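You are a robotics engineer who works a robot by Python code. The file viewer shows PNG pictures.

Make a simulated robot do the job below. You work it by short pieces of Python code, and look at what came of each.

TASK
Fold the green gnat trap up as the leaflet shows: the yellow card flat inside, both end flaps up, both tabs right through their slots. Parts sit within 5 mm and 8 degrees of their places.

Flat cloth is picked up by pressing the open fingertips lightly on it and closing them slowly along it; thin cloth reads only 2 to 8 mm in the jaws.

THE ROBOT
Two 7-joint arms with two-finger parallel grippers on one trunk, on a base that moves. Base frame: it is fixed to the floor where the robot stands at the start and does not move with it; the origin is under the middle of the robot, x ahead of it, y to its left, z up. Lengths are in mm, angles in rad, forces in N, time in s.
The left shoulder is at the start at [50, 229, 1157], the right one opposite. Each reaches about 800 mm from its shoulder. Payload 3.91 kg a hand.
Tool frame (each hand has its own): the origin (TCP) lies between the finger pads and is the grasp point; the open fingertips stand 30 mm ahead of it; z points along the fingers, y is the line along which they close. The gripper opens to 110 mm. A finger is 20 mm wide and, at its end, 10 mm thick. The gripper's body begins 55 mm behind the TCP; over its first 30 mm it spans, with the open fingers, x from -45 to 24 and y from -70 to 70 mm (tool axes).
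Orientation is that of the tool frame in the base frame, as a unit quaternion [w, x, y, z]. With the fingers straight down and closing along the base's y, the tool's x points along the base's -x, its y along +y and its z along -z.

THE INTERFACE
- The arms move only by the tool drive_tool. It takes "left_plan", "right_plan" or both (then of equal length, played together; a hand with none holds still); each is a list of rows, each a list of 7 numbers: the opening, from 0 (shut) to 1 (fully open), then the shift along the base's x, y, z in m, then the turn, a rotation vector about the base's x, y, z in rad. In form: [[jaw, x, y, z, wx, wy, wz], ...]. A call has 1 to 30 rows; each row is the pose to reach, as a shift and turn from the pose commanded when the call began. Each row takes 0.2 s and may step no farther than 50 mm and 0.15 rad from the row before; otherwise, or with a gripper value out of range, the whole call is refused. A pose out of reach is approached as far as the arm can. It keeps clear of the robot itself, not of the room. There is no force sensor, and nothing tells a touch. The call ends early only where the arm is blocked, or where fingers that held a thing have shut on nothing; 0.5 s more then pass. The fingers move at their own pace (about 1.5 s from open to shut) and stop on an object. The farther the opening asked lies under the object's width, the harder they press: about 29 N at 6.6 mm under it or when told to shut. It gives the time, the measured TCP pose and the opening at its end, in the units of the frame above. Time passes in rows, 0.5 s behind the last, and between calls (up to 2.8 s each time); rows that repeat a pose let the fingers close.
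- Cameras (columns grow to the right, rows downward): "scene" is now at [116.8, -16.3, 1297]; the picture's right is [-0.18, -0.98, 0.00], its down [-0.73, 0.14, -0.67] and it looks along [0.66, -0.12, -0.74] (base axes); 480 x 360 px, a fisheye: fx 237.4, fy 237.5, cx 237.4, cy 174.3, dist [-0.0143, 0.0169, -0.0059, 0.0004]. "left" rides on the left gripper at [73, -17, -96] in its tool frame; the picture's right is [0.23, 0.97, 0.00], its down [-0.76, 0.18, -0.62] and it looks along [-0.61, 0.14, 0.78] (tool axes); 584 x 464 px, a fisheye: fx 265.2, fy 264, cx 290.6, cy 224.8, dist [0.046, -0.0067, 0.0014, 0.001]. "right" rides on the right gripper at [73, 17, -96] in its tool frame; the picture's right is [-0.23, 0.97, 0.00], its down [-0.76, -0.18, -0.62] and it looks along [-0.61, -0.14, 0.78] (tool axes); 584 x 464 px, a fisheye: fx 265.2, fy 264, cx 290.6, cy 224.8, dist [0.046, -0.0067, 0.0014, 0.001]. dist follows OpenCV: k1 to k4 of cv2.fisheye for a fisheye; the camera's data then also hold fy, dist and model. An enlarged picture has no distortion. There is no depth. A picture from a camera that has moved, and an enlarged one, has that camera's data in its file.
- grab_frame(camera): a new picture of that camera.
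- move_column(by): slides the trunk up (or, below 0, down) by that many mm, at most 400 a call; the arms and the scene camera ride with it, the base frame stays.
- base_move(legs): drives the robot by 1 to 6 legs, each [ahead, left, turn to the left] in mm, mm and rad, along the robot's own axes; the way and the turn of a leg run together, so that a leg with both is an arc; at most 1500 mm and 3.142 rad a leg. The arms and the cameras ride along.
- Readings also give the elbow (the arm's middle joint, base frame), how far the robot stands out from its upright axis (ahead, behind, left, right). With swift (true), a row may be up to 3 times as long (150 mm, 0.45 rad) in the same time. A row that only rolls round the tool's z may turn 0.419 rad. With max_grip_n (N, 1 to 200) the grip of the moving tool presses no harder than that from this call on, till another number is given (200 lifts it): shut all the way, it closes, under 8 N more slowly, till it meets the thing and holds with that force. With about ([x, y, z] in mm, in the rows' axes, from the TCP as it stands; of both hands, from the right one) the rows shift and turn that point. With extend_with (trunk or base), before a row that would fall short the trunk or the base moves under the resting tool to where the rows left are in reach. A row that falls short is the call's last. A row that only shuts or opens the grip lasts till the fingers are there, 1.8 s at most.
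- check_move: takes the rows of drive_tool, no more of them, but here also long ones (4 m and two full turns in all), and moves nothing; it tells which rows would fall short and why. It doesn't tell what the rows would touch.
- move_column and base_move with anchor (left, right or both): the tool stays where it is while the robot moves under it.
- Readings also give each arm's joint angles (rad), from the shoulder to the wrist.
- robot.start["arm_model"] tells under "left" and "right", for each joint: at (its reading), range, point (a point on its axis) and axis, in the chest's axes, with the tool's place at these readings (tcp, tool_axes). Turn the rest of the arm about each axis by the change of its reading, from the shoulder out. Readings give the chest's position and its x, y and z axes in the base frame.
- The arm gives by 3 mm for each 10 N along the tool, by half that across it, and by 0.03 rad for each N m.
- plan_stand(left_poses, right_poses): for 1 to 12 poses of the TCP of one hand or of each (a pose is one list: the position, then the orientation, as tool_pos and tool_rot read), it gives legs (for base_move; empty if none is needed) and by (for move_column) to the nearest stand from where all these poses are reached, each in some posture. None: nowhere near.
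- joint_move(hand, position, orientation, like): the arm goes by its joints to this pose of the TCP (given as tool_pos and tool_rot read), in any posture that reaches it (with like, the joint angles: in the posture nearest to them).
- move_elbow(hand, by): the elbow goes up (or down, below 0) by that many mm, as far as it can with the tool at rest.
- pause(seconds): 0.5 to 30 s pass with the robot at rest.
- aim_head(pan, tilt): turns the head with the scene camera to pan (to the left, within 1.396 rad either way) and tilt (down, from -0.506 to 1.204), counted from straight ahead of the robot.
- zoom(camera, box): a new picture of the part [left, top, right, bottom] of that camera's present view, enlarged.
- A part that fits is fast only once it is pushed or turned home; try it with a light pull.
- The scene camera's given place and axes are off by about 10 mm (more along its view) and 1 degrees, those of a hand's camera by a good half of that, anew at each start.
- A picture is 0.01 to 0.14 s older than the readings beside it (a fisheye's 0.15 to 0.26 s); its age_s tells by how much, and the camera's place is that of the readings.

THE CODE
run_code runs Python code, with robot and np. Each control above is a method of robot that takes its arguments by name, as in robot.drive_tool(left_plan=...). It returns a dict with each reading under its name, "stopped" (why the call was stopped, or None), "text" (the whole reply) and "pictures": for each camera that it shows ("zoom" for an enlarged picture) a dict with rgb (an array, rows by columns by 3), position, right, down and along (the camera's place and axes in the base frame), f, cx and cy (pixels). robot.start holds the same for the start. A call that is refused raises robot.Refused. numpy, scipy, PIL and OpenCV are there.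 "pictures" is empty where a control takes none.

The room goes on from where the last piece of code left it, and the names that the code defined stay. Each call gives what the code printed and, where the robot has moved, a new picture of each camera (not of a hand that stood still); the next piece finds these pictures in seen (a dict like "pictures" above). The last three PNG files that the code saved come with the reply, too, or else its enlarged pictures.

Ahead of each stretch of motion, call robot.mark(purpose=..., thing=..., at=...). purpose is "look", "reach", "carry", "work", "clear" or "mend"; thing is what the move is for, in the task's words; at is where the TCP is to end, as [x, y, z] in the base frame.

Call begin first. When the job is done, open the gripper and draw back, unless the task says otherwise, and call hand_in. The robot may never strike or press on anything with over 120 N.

Request:
begin()

```text
The code runs in /workdir/runs/start0.
clock: 0.0
left_tool_pos: [413.2, 55.1, 1191.1]
left_tool_rot: [-0.001, -0.001, 1.0, 0.0]
left_gripper_width: 110.0
left_joint angles: [2.002, 0.372, -1.412, 1.567, -1.152, 1.869, -1.847]
left_elbow: [317.3, 321.1, 1284.7]
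right_tool_pos: [366.8, -311.4, 1178.6]
right_tool_rot: [0.0, 0.0, 1.0, 0.0]
right_gripper_width: 109.7
right_joint angles: [-0.185, 2.267, 0.511, 1.892, -0.845, 1.569, -2.573]
right_elbow: [106.3, -461.6, 1353.3]
trunk travel left (down, up): [-377.0, 126.0]
robot x, y, heading: [-1.1, -3.0, -0.0]
stands out: [458.0, 295.0, 386.0, 535.0]
chest position: [0.0, 0.4, 1156.2]
chest axes: [[1.0, 0.0, 0.0], [0.0, 1.0, 0.0], [0.0, 0.0, 1.0]]
head pan, tilt: [-0.185, 0.836]
at 0 s; pictures: scene, right, left
```

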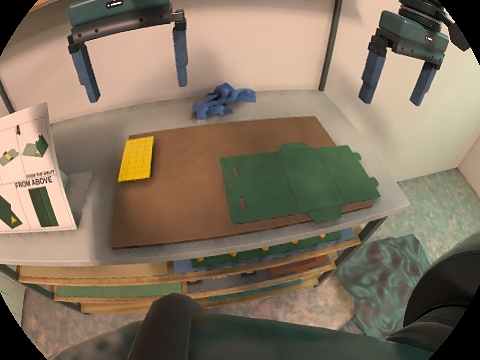

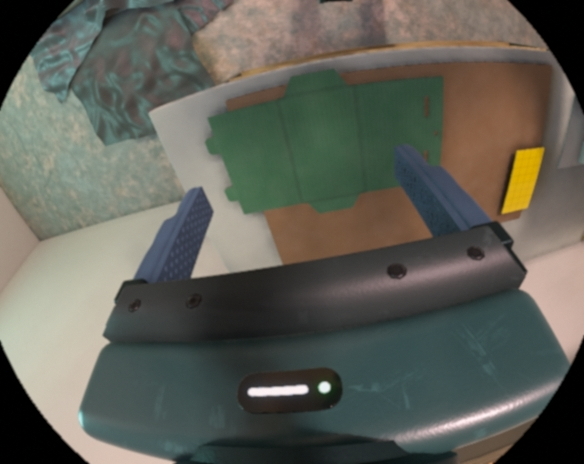

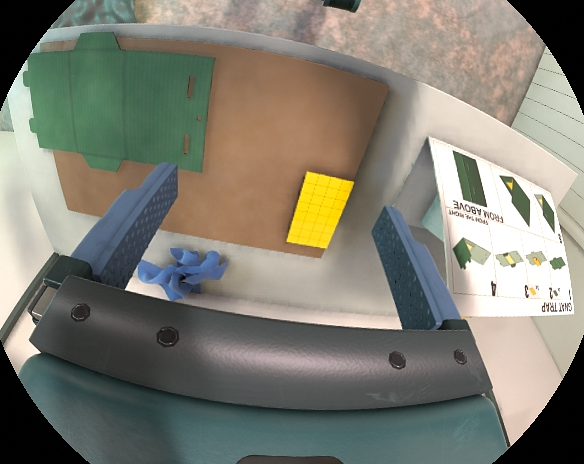

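```python
from PIL import Image
import cv2
print(robot.start.keys())
for k,v in robot.start['pictures'].items():
    print(k,{a:b for a,b in v.items() if a!='rgb'})
r=robot.zoom(camera='left',box=[420,130,584,325])
z=r['pictures']['zoom']; print(z['rgb'].shape,{a:b for a,b in z.items() if a!='rgb'})
Image.fromarray(z['rgb'][::-1,::-1]).save('a.png')
r=robot.zoom(camera='scene',box=[0,95,100,245])
Image.fromarray(r['pictures']['zoom']['rgb']).save('b.png')
r=robot.zoom(camera='scene',box=[210,120,390,240])
Image.fromarray(r['pictures']['zoom']['rgb']).save('c.png')
```

```text
dict_keys(['stopped', 'text', 'clock', 'left_tool_pos', 'left_tool_rot', 'left_gripper_width', 'left_joint angles', 'left_elbow', 'right_tool_pos', 'right_tool_rot', 'right_gripper_width', 'right_joint angles', 'right_elbow', 'trunk travel left (down, up)', 'robot x, y, heading', 'stands out', 'chest position', 'chest axes', 'head pan, tilt', 'pictures', 'arm_model'])
scene {'position': array([ 116.8,  -16.3, 1297. ]), 'right': array([-0.1837, -0.983 ,  0.    ]), 'down': array([-0.7291,  0.1363, -0.6707]), 'along': array([ 0.6593, -0.1232, -0.7417]), 'f': 237.4, 'cx': 237.4, 'cy': 174.3, 'fy': 237.5, 'dist': array([-0.0143,  0.0169, -0.0059,  0.0004]), 'model': 'fisheye', 'age_s': 0.213}
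right {'position': array([ 292.1, -294.3, 1273.9]), 'right': array([2.272e-01, 9.739e-01, 3.000e-04]), 'down': array([ 0.7611, -0.1777,  0.6237]), 'along': array([ 0.6075, -0.1416, -0.7816]), 'f': 265.2, 'cx': 290.6, 'cy': 224.8, 'fy': 264.0, 'dist': array([ 0.046 , -0.0067,  0.0014,  0.001 ]), 'model': 'fisheye', 'age_s': 0.215}
left {'position': array([ 339.2,   36. , 1284.5]), 'right': array([-2.289e-01,  9.735e-01, -6.000e-04]), 'down': array([0.7601, 0.1791, 0.6247]), 'along': array([ 0.6082,  0.1426, -0.7809]), 'f': 265.2, 'cx': 290.6, 'cy': 224.8, 'fy': 264.0, 'dist': array([ 0.046 , -0.0067,  0.0014,  0.001 ]), 'model': 'fisheye', 'age_s': 0.196}
(584, 584, 3) {'position': array([ 339.2,   36. , 1284.5]), 'right': array([-2.289e-01,  9.735e-01, -6.000e-04]), 'down': array([0.7601, 0.1791, 0.6247]), 'along': array([ 0.6082,  0.1426, -0.7809]), 'f': 419.8, 'cx': -220.3, 'cy': 283.3, 'age_s': 0.196}
at 0 s; pictures: a.png, b.png, c.png
```

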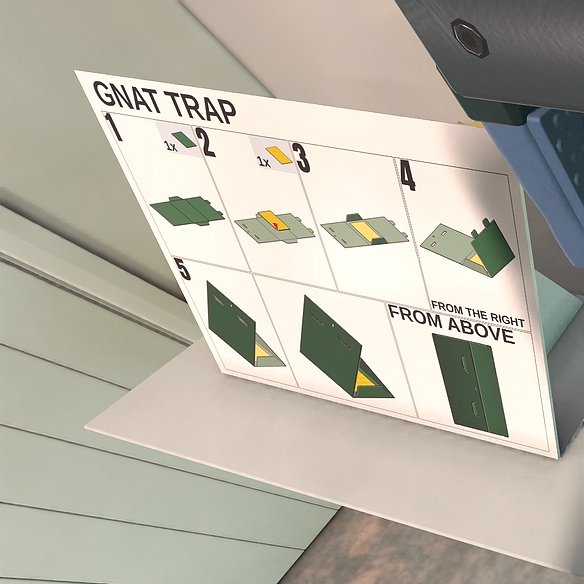

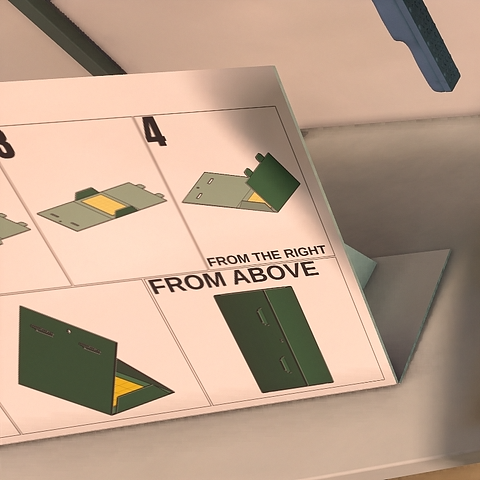

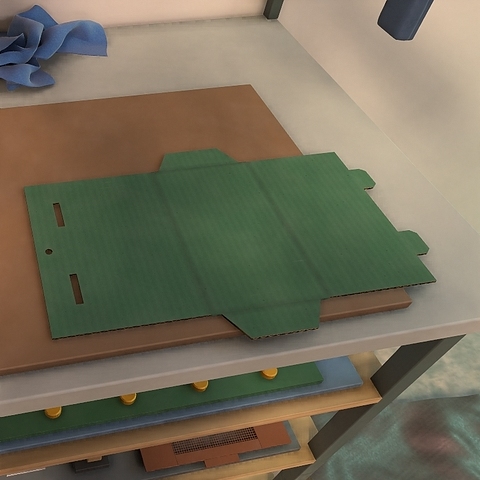

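```python
def zm(cam,box,name,flip=False,scale=1.5):
    r=robot.zoom(camera=cam,box=box)
    z=r['pictures']['zoom']
    im=z['rgb'][::-1,::-1] if flip else z['rgb']
    if name:
        I=Image.fromarray(im)
        if scale!=1: I=I.resize((int(I.width*scale),int(I.height*scale)),Image.LANCZOS)
        I.save(name)
    return z
zm('left',[490,225,570,305],'a.png',True)
zm('left',[440,220,530,310],'b.png',True)
zm('left',[490,165,570,245],'c.png',True)
```

```text
at 0 s; pictures: a.png, b.png, c.png
```

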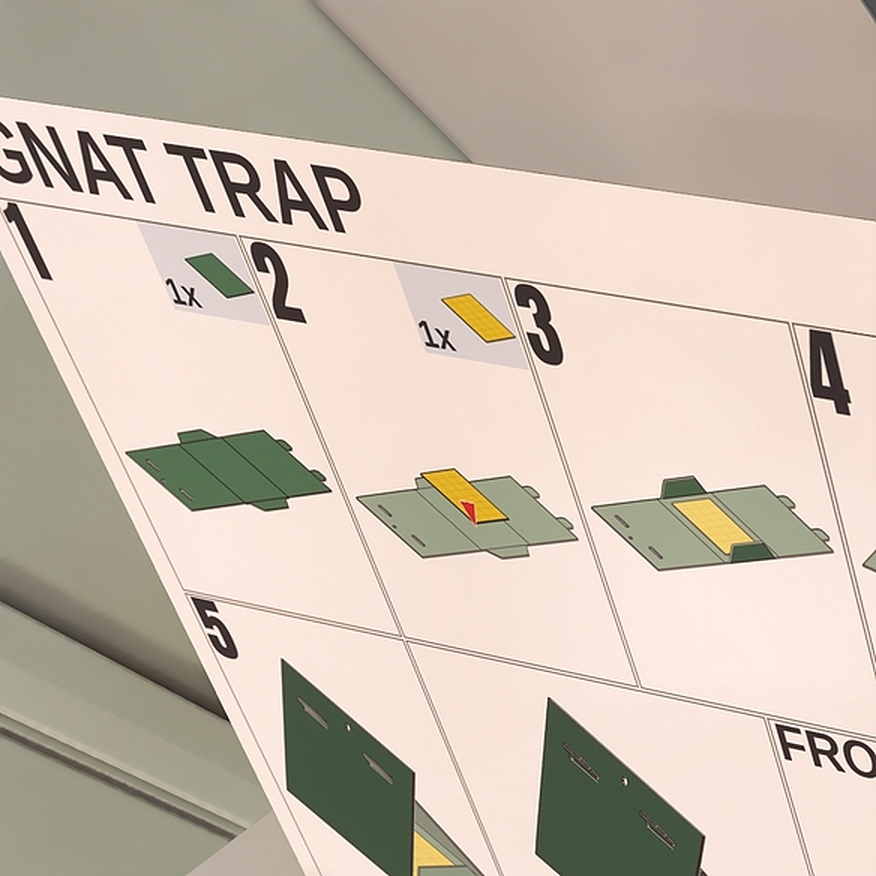

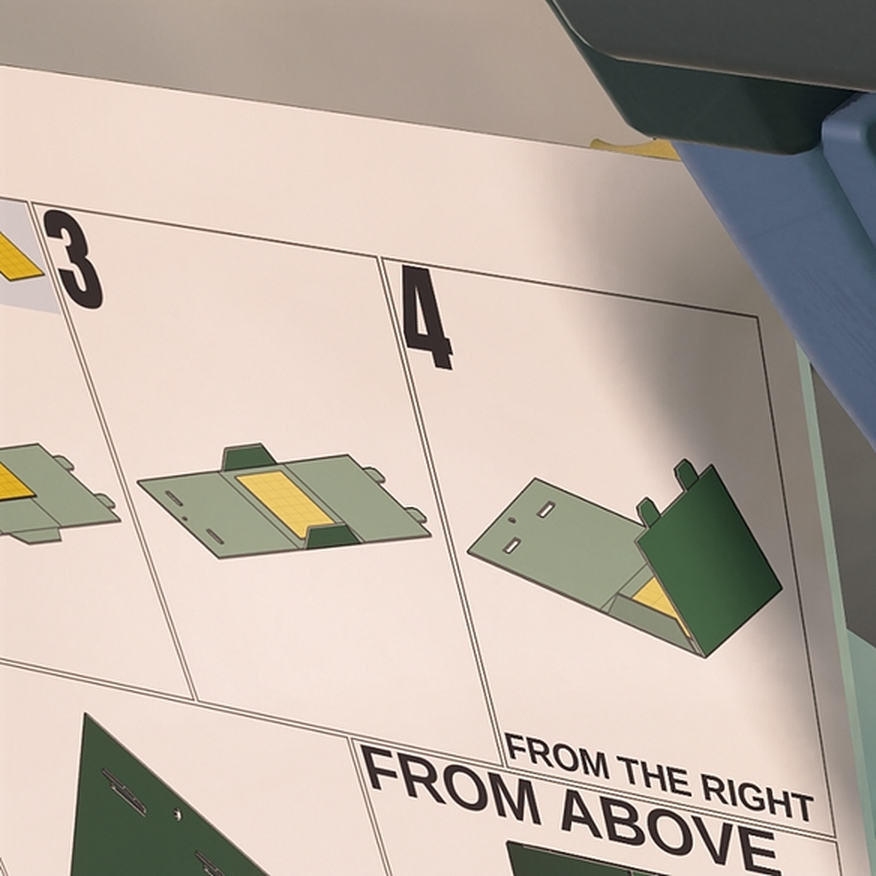

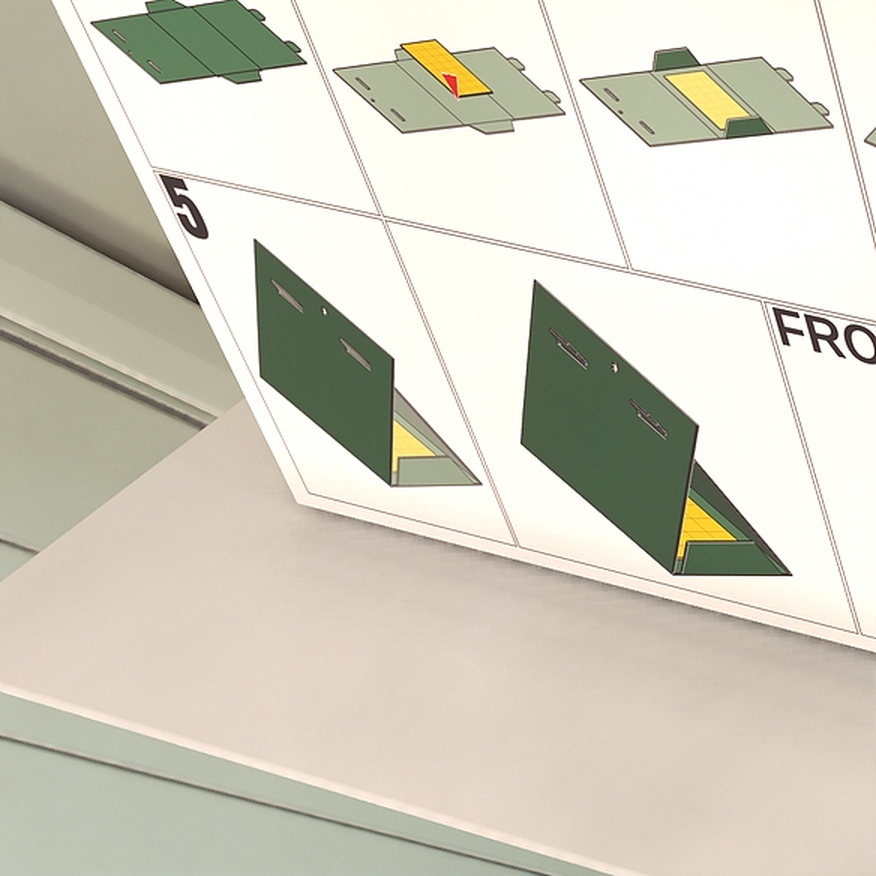

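```python
zm('scene',[0,125,55,180],'a.png',scale=2)
zm('scene',[0,185,45,235],'b.png',scale=2)
zm('scene',[18,180,72,234],'c.png',scale=2)
```

```text
at 0 s; pictures: a.png, b.png, c.png
```

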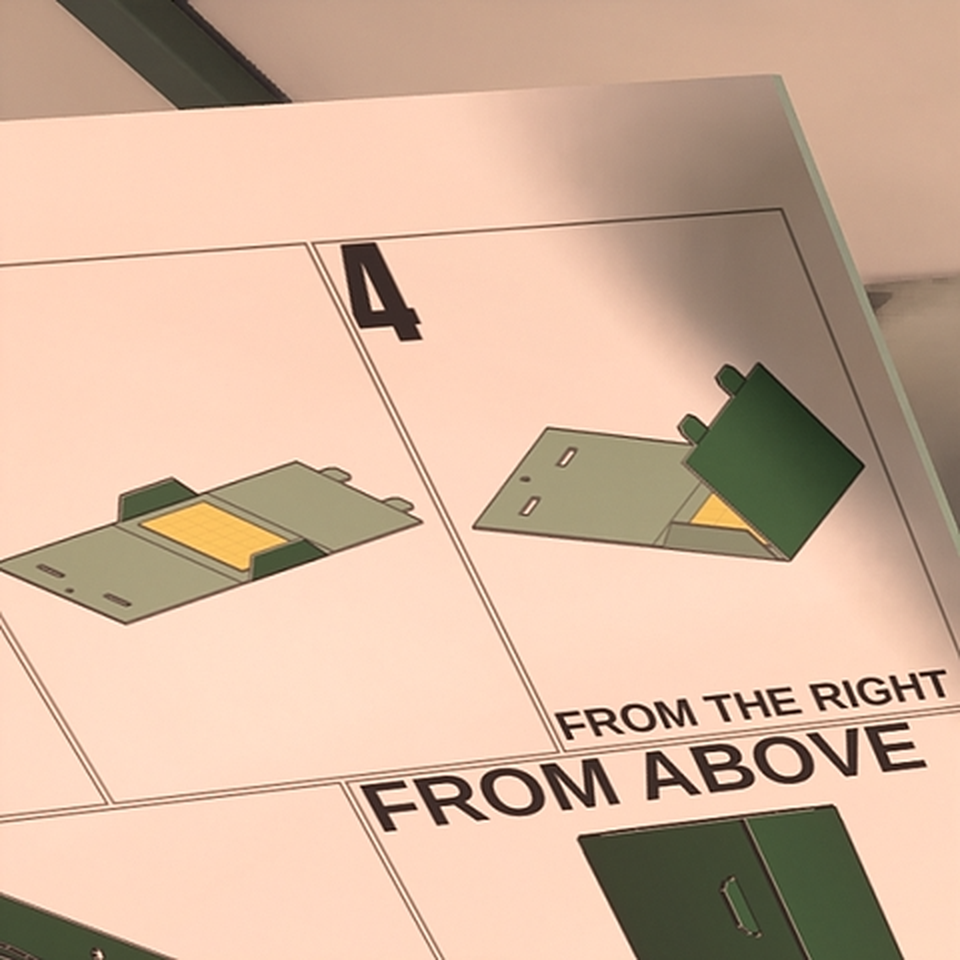

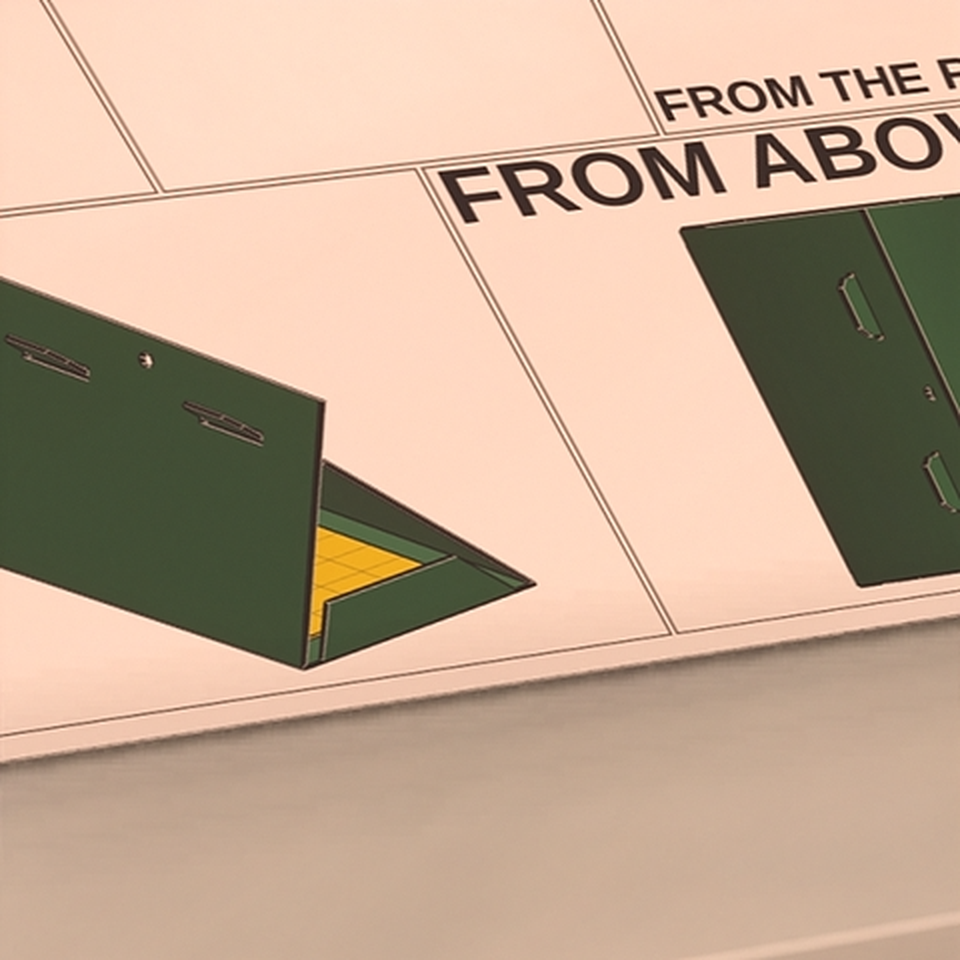

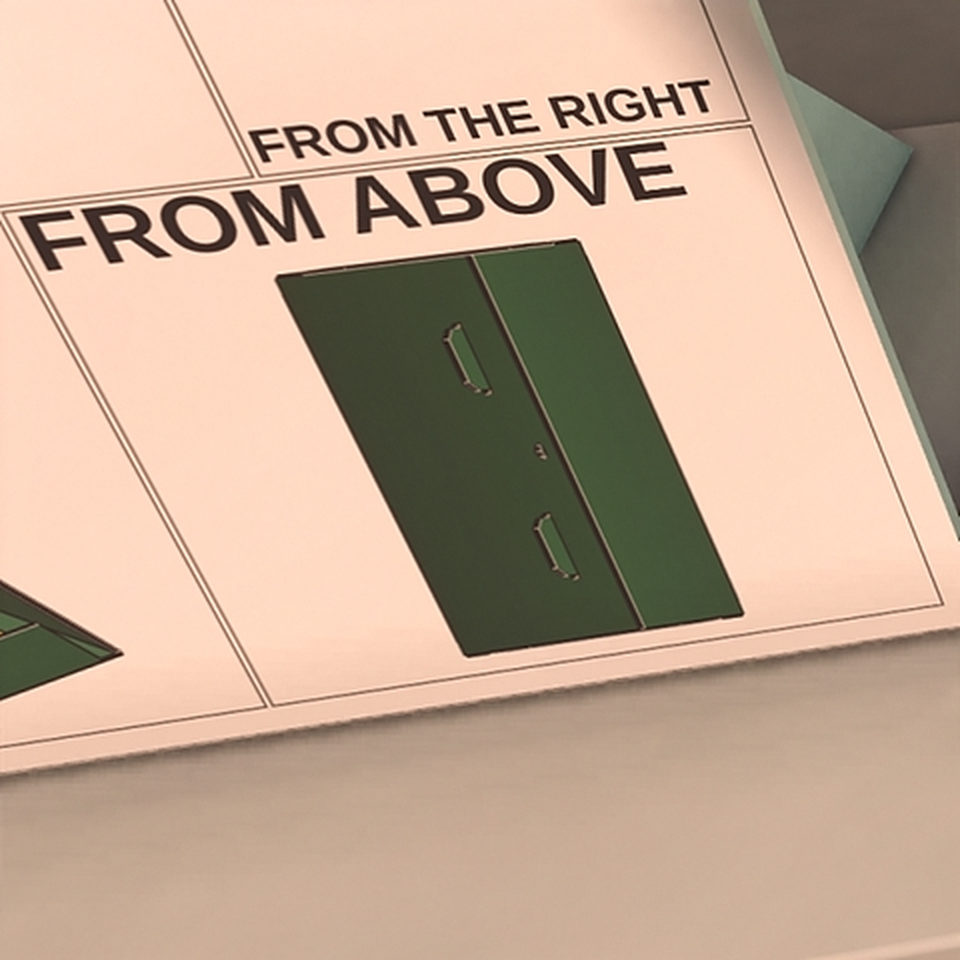

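```python
Z={}
Z['s1']=zm('scene',[212,100,388,276],'a.png',scale=2)
Z['l1']=zm('left',[10,5,230,225],'b.png',scale=2)
Z['r1']=zm('right',[195,30,455,290],'c.png',scale=2)
for k,z in Z.items(): print(k,z['rgb'].shape,{a:b for a,b in z.items() if a!='rgb'})
```

```text
s1 (480, 480, 3) {'position': array([ 116.8,  -16.3, 1297. ]), 'right': array([-0.1837, -0.983 ,  0.    ]), 'down': array([-0.7291,  0.1363, -0.6707]), 'along': array([ 0.6593, -0.1232, -0.7417]), 'f': 521.3, 'cx': 61.0, 'cy': 198.1, 'age_s': 0.213}
l1 (584, 584, 3) {'position': array([ 339.2,   36. , 1284.5]), 'right': array([-2.289e-01,  9.735e-01, -6.000e-04]), 'down': array([0.7601, 0.1791, 0.6247]), 'along': array([ 0.6082,  0.1426, -0.7809]), 'f': 272.2, 'cx': 583.6, 'cy': 583.6, 'age_s': 0.196}
r1 (584, 584, 3) {'position': array([ 292.1, -294.3, 1273.9]), 'right': array([2.272e-01, 9.739e-01, 3.000e-04]), 'down': array([ 0.7611, -0.1777,  0.6237]), 'along': array([ 0.6075, -0.1416, -0.7816]), 'f': 444.5, 'cx': 200.5, 'cy': 456.8, 'age_s': 0.215}
at 0 s; pictures: a.png, b.png, c.png
```

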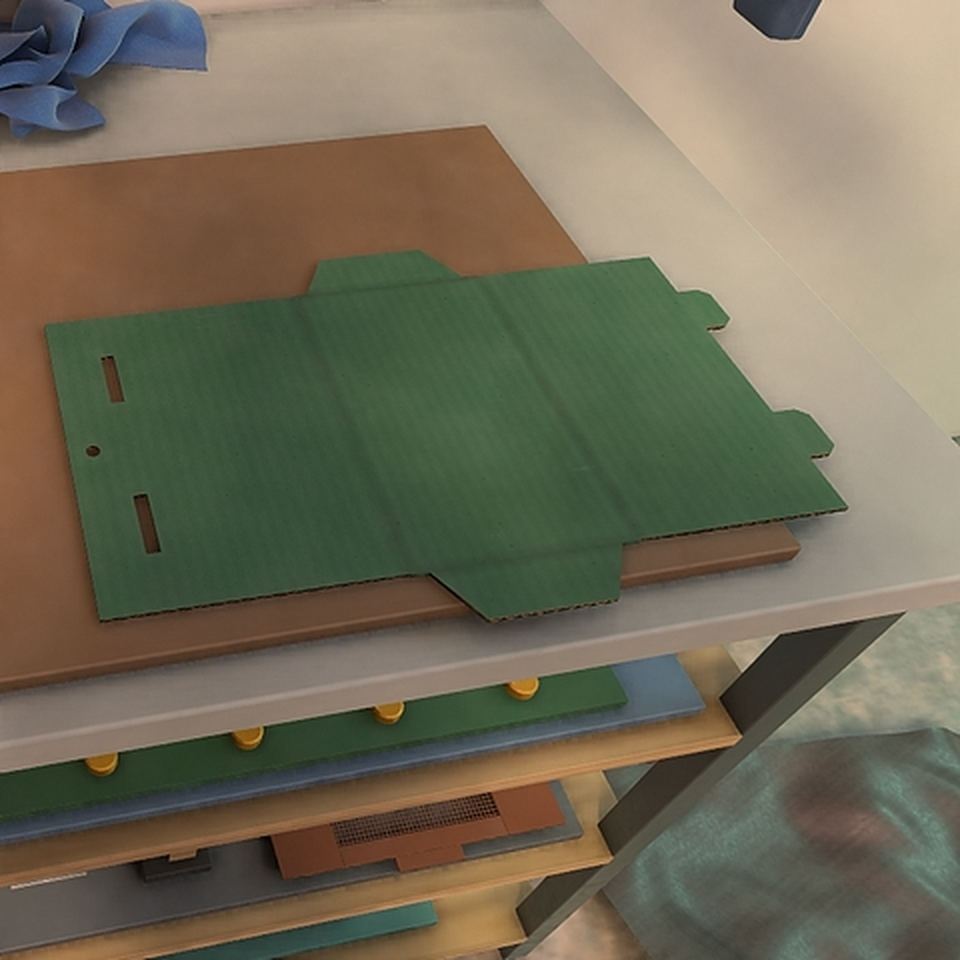

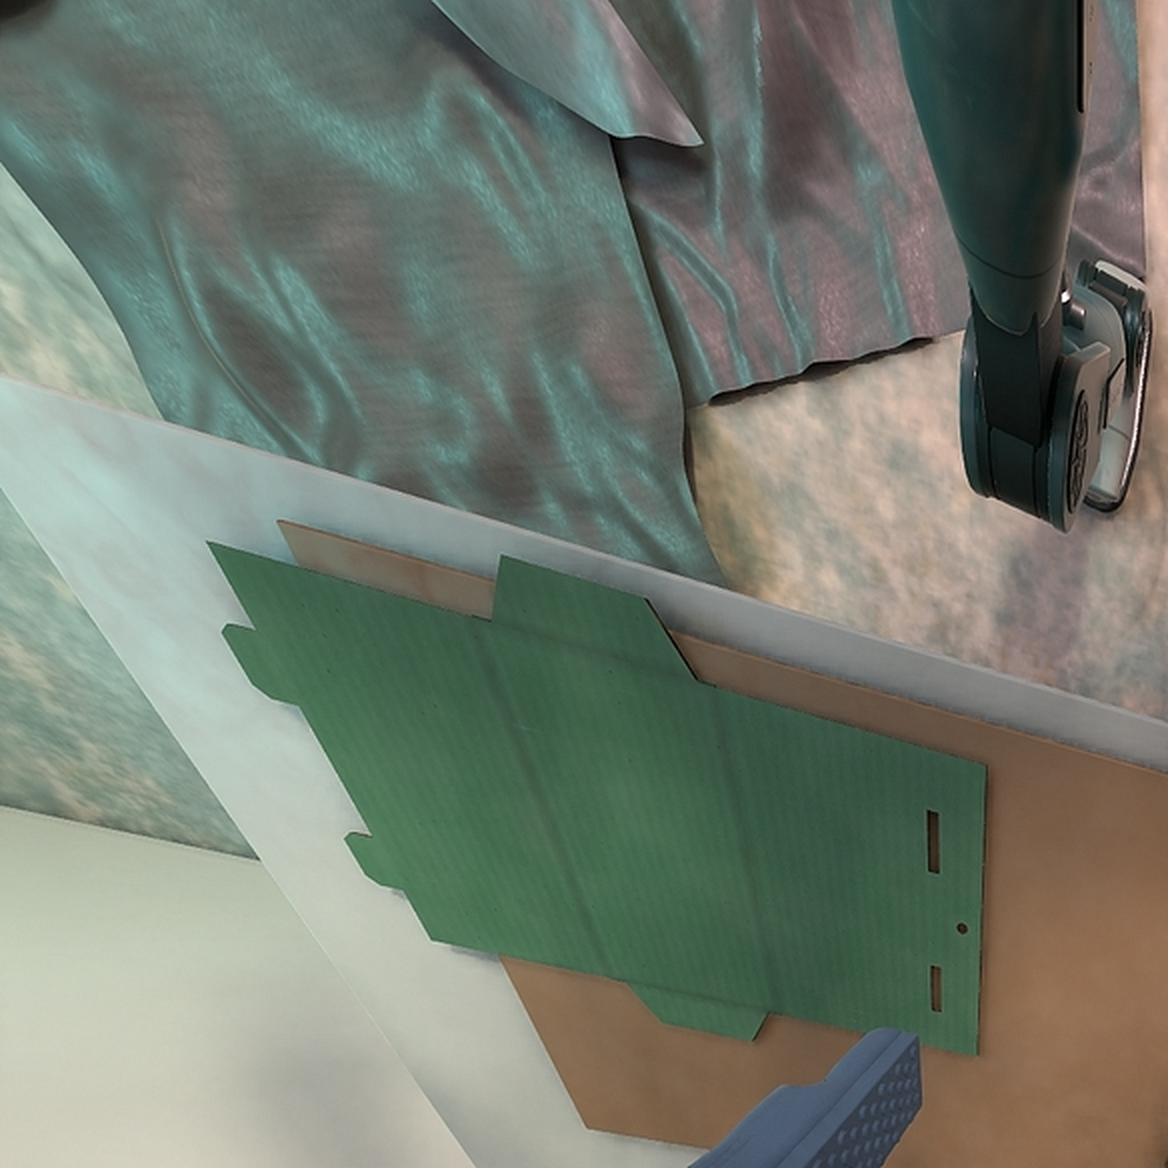

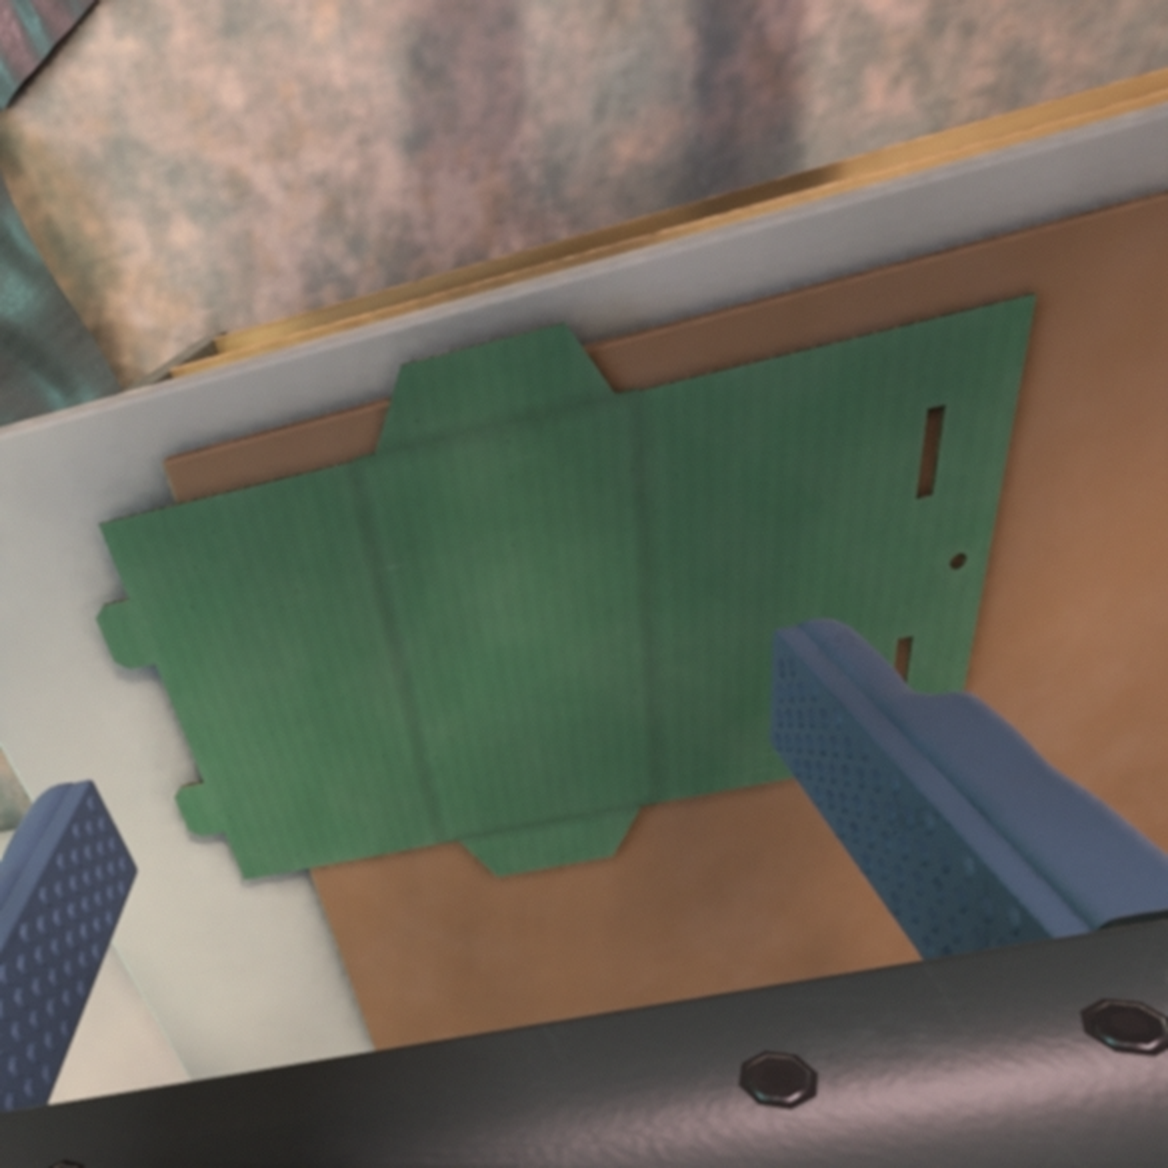

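```python
Z['s2']=zm('scene',[100,122,172,194],'a.png',scale=2)
Z['l2']=zm('left',[268,160,378,270],'b.png',scale=2)
Z['r2']=zm('right',[475,135,570,230],'c.png',scale=2)
for k,z in Z.items(): print(k,z['f'],z['cx'],z['cy'])
```

```text
s1 521.3 61.0 198.1
l1 272.2 583.6 583.6
r1 444.5 200.5 456.8
s2 1244.6 832.5 339.5
l2 1338.1 118.2 345.3
r2 665.1 -539.7 463.4
at 0 s; pictures: a.png, b.png, c.png
```

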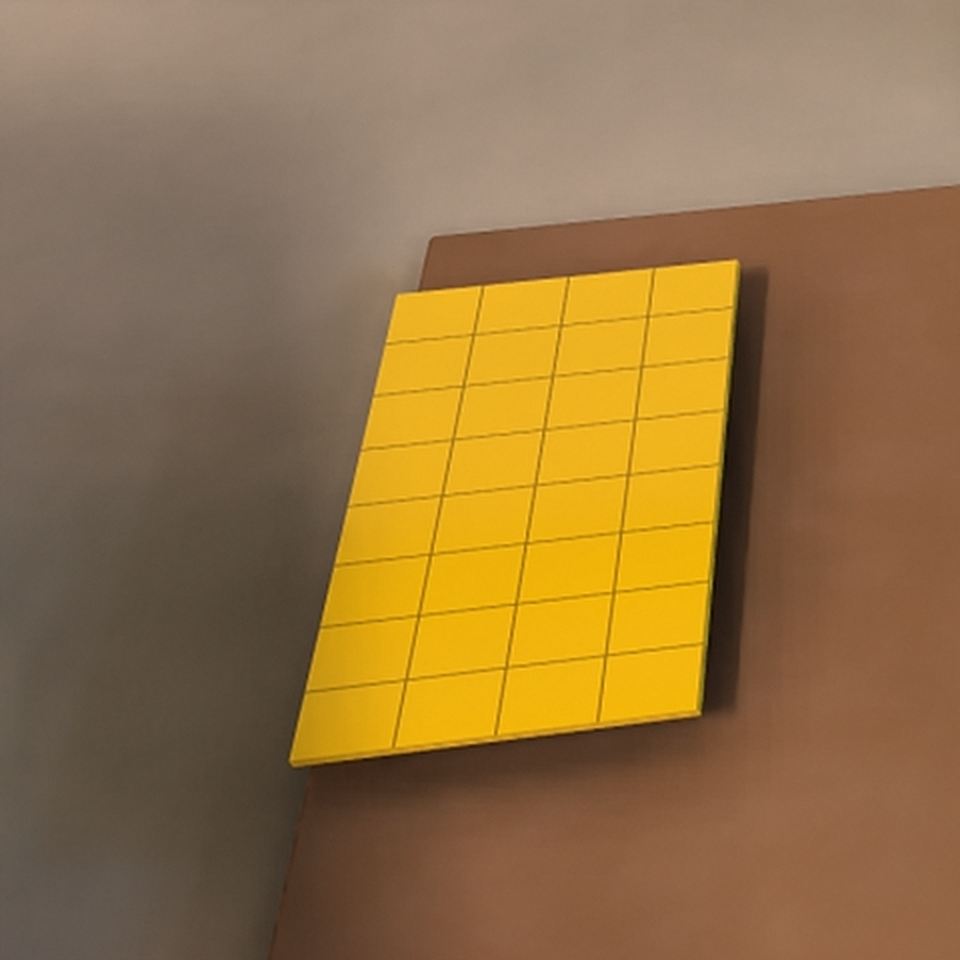

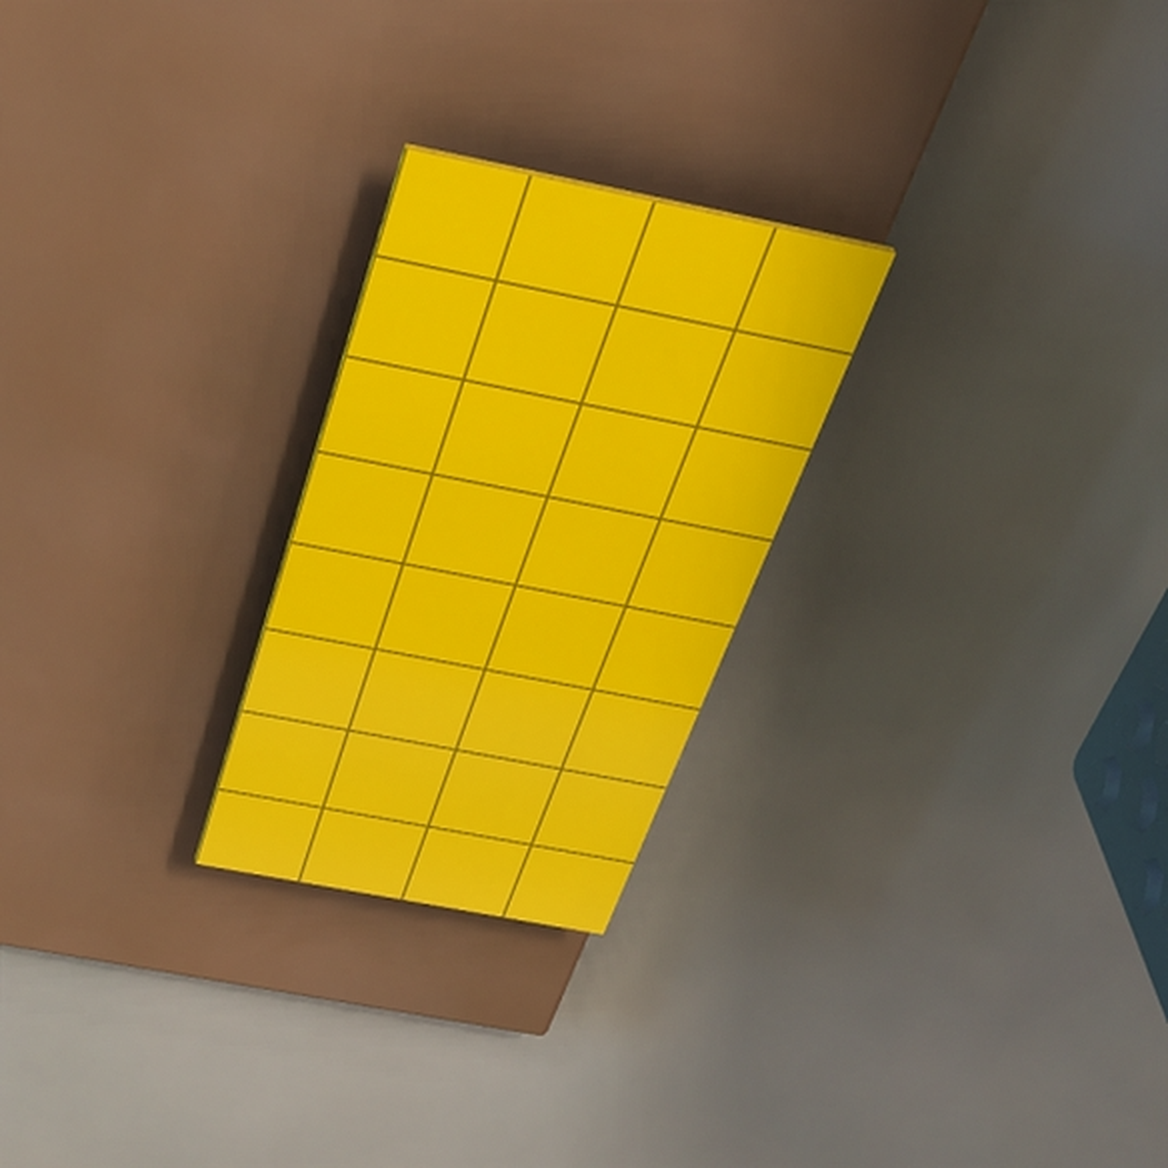

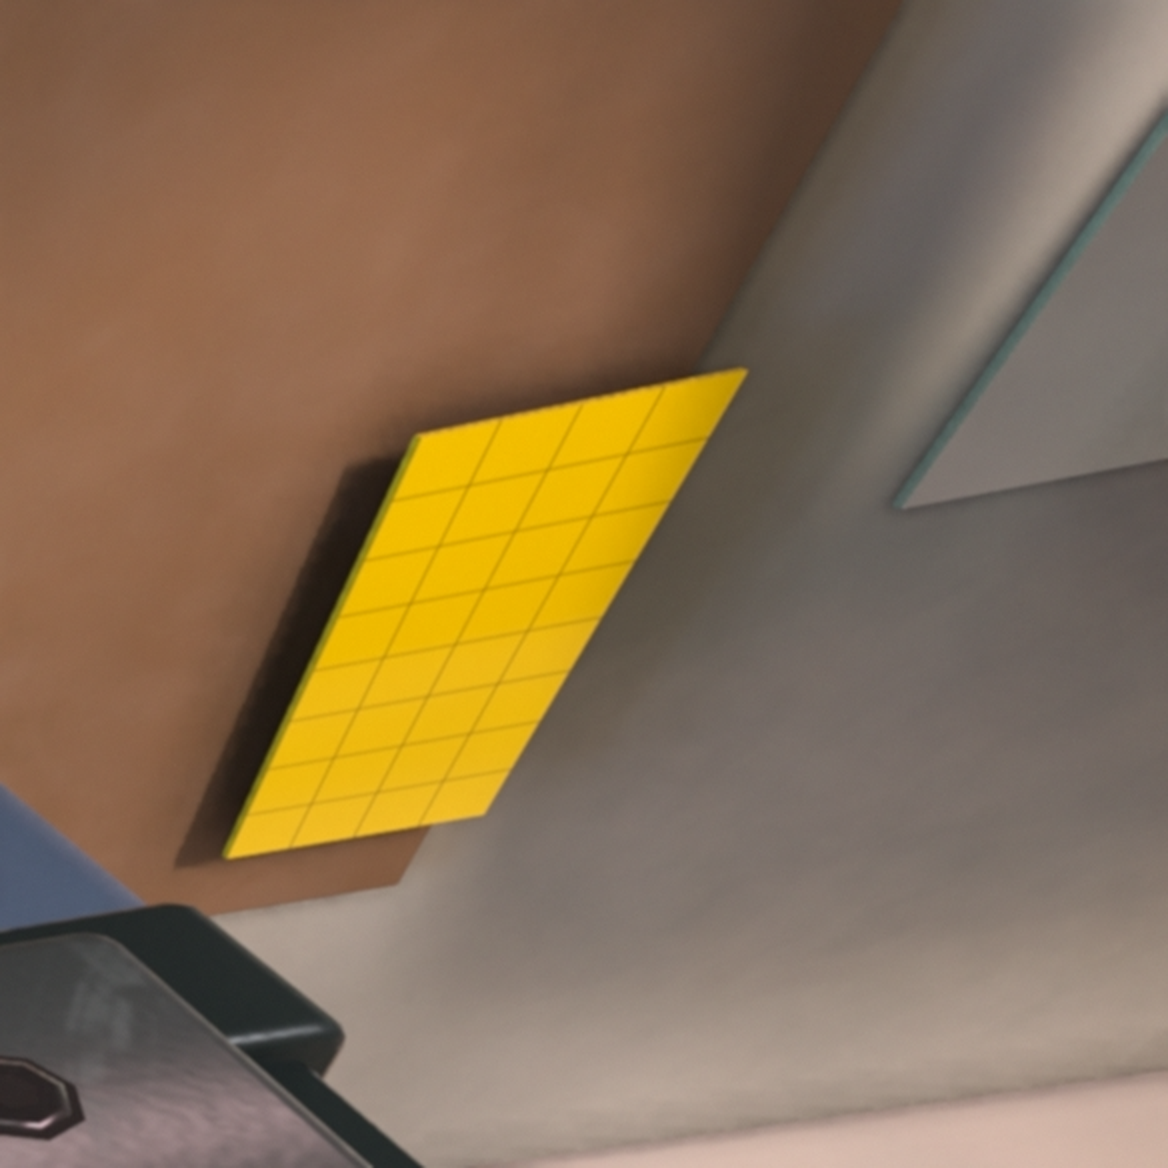

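```python
from scipy.spatial.transform import Rotation as Rot
from scipy.optimize import least_squares
np.set_printoptions(precision=1,suppress=True,linewidth=150)
obs={
'SFL':{'s1':(45,324),'l1':(978,1055)},
'SNL':{'s1':(99,619),'l1':(986,766),'r1':(1035,295)},
'TFR':{'s1':(650,257),'l1':(431,939),'r1':(245,878)},
'TNR':{'s1':(848,507),'l1':(206,542),'r1':(100,524)},
'hole':{'s1':(93,451),'l1':(962,928),'r1':(958,561)},
'NF_L':{'s1':(492,618),'l1':(645,599),'r1':(566,324)},
'NF_R':{'s1':(619,598),'l1':(500,555),'r1':(402,364)},
'NF_L0':{'s1':(429,572),'l1':(696,680),'r1':(615,393)},
'NF_R0':{'s1':(623,542),'l1':(492,619),'r1':(376,455)},
'FF_L':{'s1':(318,261),'l1':(753,1041),'r1':(616,857)},
'FF_R':{'s1':(419,250),'l1':(663,1022),'r1':(497,876)},
'FF_L0':{'s1':(308,294),'l1':(768,1012),'r1':(640,807)},
'FF_R0':{'s1':(463,277),'l1':(626,982),'r1':(459,841)},
'sN1':{'s1':(134,495),'l1':(939,873),'r1':(933,495)},
'sN2':{'s1':(147,494),'l1':(928,871),'r1':(917,498)},
'sN3':{'s1':(161,551),'l1':(927,810),'r1':(928,409)},
'sN4':{'s1':(146,553),'l1':(939,813),'r1':(945,406)},
'sF1':{'s1':(101,356),'l1':(941,1011)},
'sF2':{'s1':(114,355),'l1':(932,1009)},
'sF3':{'s1':(124,401),'l1':(931,965),'r1':(898,639)},
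'sF4':{'s1':(111,403),'l1':(941,967),'r1':(913,636)},
'BNR':{'s1':(801,547),'l1':(277,521),'r1':(166,461)},
'BFR':{'s1':(486,125),'l1':(586,1128)},
'BFL':{'s2':(431,238),'l2':(546,1035),'r2':(398,884)},
'cFL':{'s2':(397,294),'l2':(604,935),'r2':(485,815)},
'cFR':{'s2':(738,260),'l2':(198,864),'r2':(229,858)},
'cNR':{'s2':(699,711),'l2':(408,149),'r2':(420,436)},
'cNL':{'s2':(290,761),'l2':(895,252),'r2':(748,370)},
}
def camR(z): return np.array([z['right'],z['down'],z['along']]).T
def ray(z,U,V,s=2,corr=None):
    u=(U+.5)/s-.5; v=(V+.5)/s-.5
    d=np.array([(u-z['cx'])/z['f'],(v-z['cy'])/z['f'],1.])
    R=camR(z); p=np.array(z['position'],float)
    if corr is not None:
        p=p+R@corr[:3]; R=R@Rot.from_rotvec(corr[3:]).as_matrix()
    d=R@d
    return p,d/np.linalg.norm(d)
def tri(rays):
    A=np.zeros((3,3));b=np.zeros(3)
    for p,d in rays:
        M=np.eye(3)-np.outer(d,d);A+=M;b+=M@p
    X=np.linalg.solve(A,b)
    return X,[np.linalg.norm(np.cross(X-p,d)) for p,d in rays]
for n,o in obs.items():
    X,e=tri([ray(Z[k],*uv) for k,uv in o.items()])
    hs=[ray(Z[k],*uv) for k,uv in o.items() if k[0]!='s']
    print(n,X,np.array(e), tri(hs)[0] if len(hs)>1 else '')
```

```text
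SFL [582.1 -63.4 857.8] [10.6 10.6] 
SNL [376.1 -62.  855.3] [10.7 11.8  1.7] [376.4 -68.8 868.1]
TFR [ 568.9 -451.7  864. ] [ 9.  12.5  3.7] [ 564.9 -447.   876.9]
TNR [ 370.3 -451.4  861.6] [ 9.9 12.7  3.2] [ 371.  -442.   881.2]
hole [476.8 -76.  858. ] [10.4 12.3  3.5] [474.4 -82.3 869.6]
NF_L [ 342.5 -242.6  860.5] [ 9.6 11.3  2.5] [ 344.6 -242.6  875.6]
NF_R [ 341.4 -307.7  862. ] [10.3 12.4  2.7] [ 343.4 -305.4  879.1]
NF_L0 [ 371.8 -224.8  860. ] [10.2 12.1  2.3] [ 372.5 -226.4  874.6]
NF_R0 [ 370.5 -325.5  861.5] [ 9.4 11.1  2.2] [ 371.3 -322.8  877.1]
FF_L [ 602.9 -241.8  863.9] [ 9.9 12.7  3.8] [ 598.4 -243.6  875.4]
FF_R [ 602.1 -309.5  863. ] [ 9.2 12.4  4.3] [ 597.8 -309.6  873.9]
FF_L0 [ 574.6 -226.2  862.2] [ 9.2 12.3  4.4] [ 570.7 -228.3  872.9]
FF_R0 [ 572.8 -326.7  862.8] [ 9.1 12.3  3.8] [ 569.  -326.   874.5]
sN1 [443.6 -91.7 858.5] [10.2 11.9  2.8] [442.1 -97.4 870.4]
sN2 [443.3 -98.6 858.7] [10.5 12.4  3. ] [ 441.9 -104.2  871.2]
sN3 [407.7 -98.4 857.9] [10.4 11.9  2.2] [ 407.2 -104.   870.6]
sN4 [408.2 -91.1 857. ] [10.4 11.7  2. ] [407.6 -97.  869.5]
sF1 [547.8 -92.4 859.4] [10.9 10.9] 
sF2 [ 548.6 -100.1  857.9] [10.7 10.7] 
sF3 [508.8 -98.9 859.2] [10.2 12.3  3.9] [ 505.8 -104.4  870.4]
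sF4 [509.1 -91.6 858.5] [10.3 12.3  3.8] [506.1 -97.4 869.8]
BNR [ 353.6 -414.   859.1] [ 9.8 12.5  3.2] [ 355.  -406.4  878. ]
BFR [ 737.1 -416.2  860.3] [11. 11.] 
BFL [750.8 217.9 846.9] [10.7 13.8  9.6] [739.1 203.2 858.2]
cFL [703.1 214.4 863.8] [10.6 13.4  8.9] [692.8 199.8 874.6]
cFR [698.3 123.6 868. ] [10.3 13.6  8.3] [689.5 112.4 878.2]
cNR [535.5 123.9 862.7] [10.3 12.4  5.8] [530.8 112.6 873.2]
cNL [538.2 215.6 858.7] [10.5 11.9  6. ] [532.7 201.4 869.2]
at 0 s; pictures: none, as the robot has not moved
```

```python
Z['s3']=zm('scene',[55,0,205,150],'a.png',scale=2)
Z['s4']=zm('scene',[345,15,455,125],'b.png',scale=2)
Z['l3']=zm('left',[60,40,470,450],'c.png',scale=2)
for k,z in Z.items(): print(k,z['f'],z['cx'],z['cy'])
print(robot.start['arm_model'])
```

```text
s1 521.3 61.0 198.1
l1 272.2 583.6 583.6
r1 444.5 200.5 456.8
s2 1244.6 832.5 339.5
l2 1338.1 118.2 345.3
r2 665.1 -539.7 463.4
s3 410.9 536.4 517.3
s4 250.4 -57.2 536.8
l3 178.1 381.8 201.9
{'left': {'at': [2.00207, 0.37123, -1.41249, 1.56783, -1.15209, 1.86872, -1.84691], 'range': [[-1.15192, 2.96706], [-0.40143, 2.56563], [-2.56563, 2.56563], [0.03491, 2.51327], [-2.86234, 2.86234], [-2.00713, 2.00713], [-3.00197, 3.00197]], 'point': [[50.0, 164.6, 0.0], [50.0, 229.0, 0.0], [128.7, 262.7, 36.2], [317.6, 323.0, 126.6], [359.7, 242.1, 162.7], [413.1, 54.6, 222.6], [413.2, 54.6, 167.6]], 'axis': [[0.0, -1.0, 0.0], [-0.4181, 0.0, 0.9084], [-0.8465, -0.3627, -0.3896], [0.4648, -0.1469, -0.8731], [-0.262, 0.9192, -0.2941], [0.9617, 0.2742, 0.0002], [-0.0004, 0.0006, 1.0]], 'slides': [False, False, False, False, False, False, False], 'tcp': [413.2, 54.5, 32.6], 'tool_axes': [[-1.0, -0.0017, -0.0004], [-0.0017, 1.0, -0.0006], [0.0004, -0.0006, -1.0]]}, 'right': {'at': [-0.1857, 2.26648, 0.51051, 1.89264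, -0.84526, 1.56818, -2.57192], 'range': [[-1.15192, 2.96706], [-0.40143, 2.56563], [-2.56563, 2.56563], [0.03491, 2.51327], [-2.86234, 2.86234], [-2.00713, 2.00713], [-3.00197, 3.00197]], 'point': [[50.0, -164.6, 0.0], [50.0, -229.0, 0.0], [61.0, -300.4, 58.6], [105.2, -460.7, 199.4], [194.1, -421.4, 212.5], [365.9, -311.3, 212.0], [365.9, -311.3, 157.0]], 'axis': [[0.0, -1.0, 0.0], [-0.9828, 0.0, 0.1847], [0.1184, -0.7676, 0.6299], [-0.3566, 0.5592, 0.7484], [0.8417, 0.5399, -0.0023], [-0.5399, 0.8417, 0.0004], [0.0, 0.0005, -1.0]], 'slides': [False, False, False, False, False, False, False], 'tcp': [365.9, -311.2, 22.0], 'tool_axes': [[-1.0, -0.0006, 0.0], [-0.0006, 1.0, 0.0005], [0.0, 0.0005, -1.0]]}}
at 0 s; pictures: a.png, b.png, c.png
```

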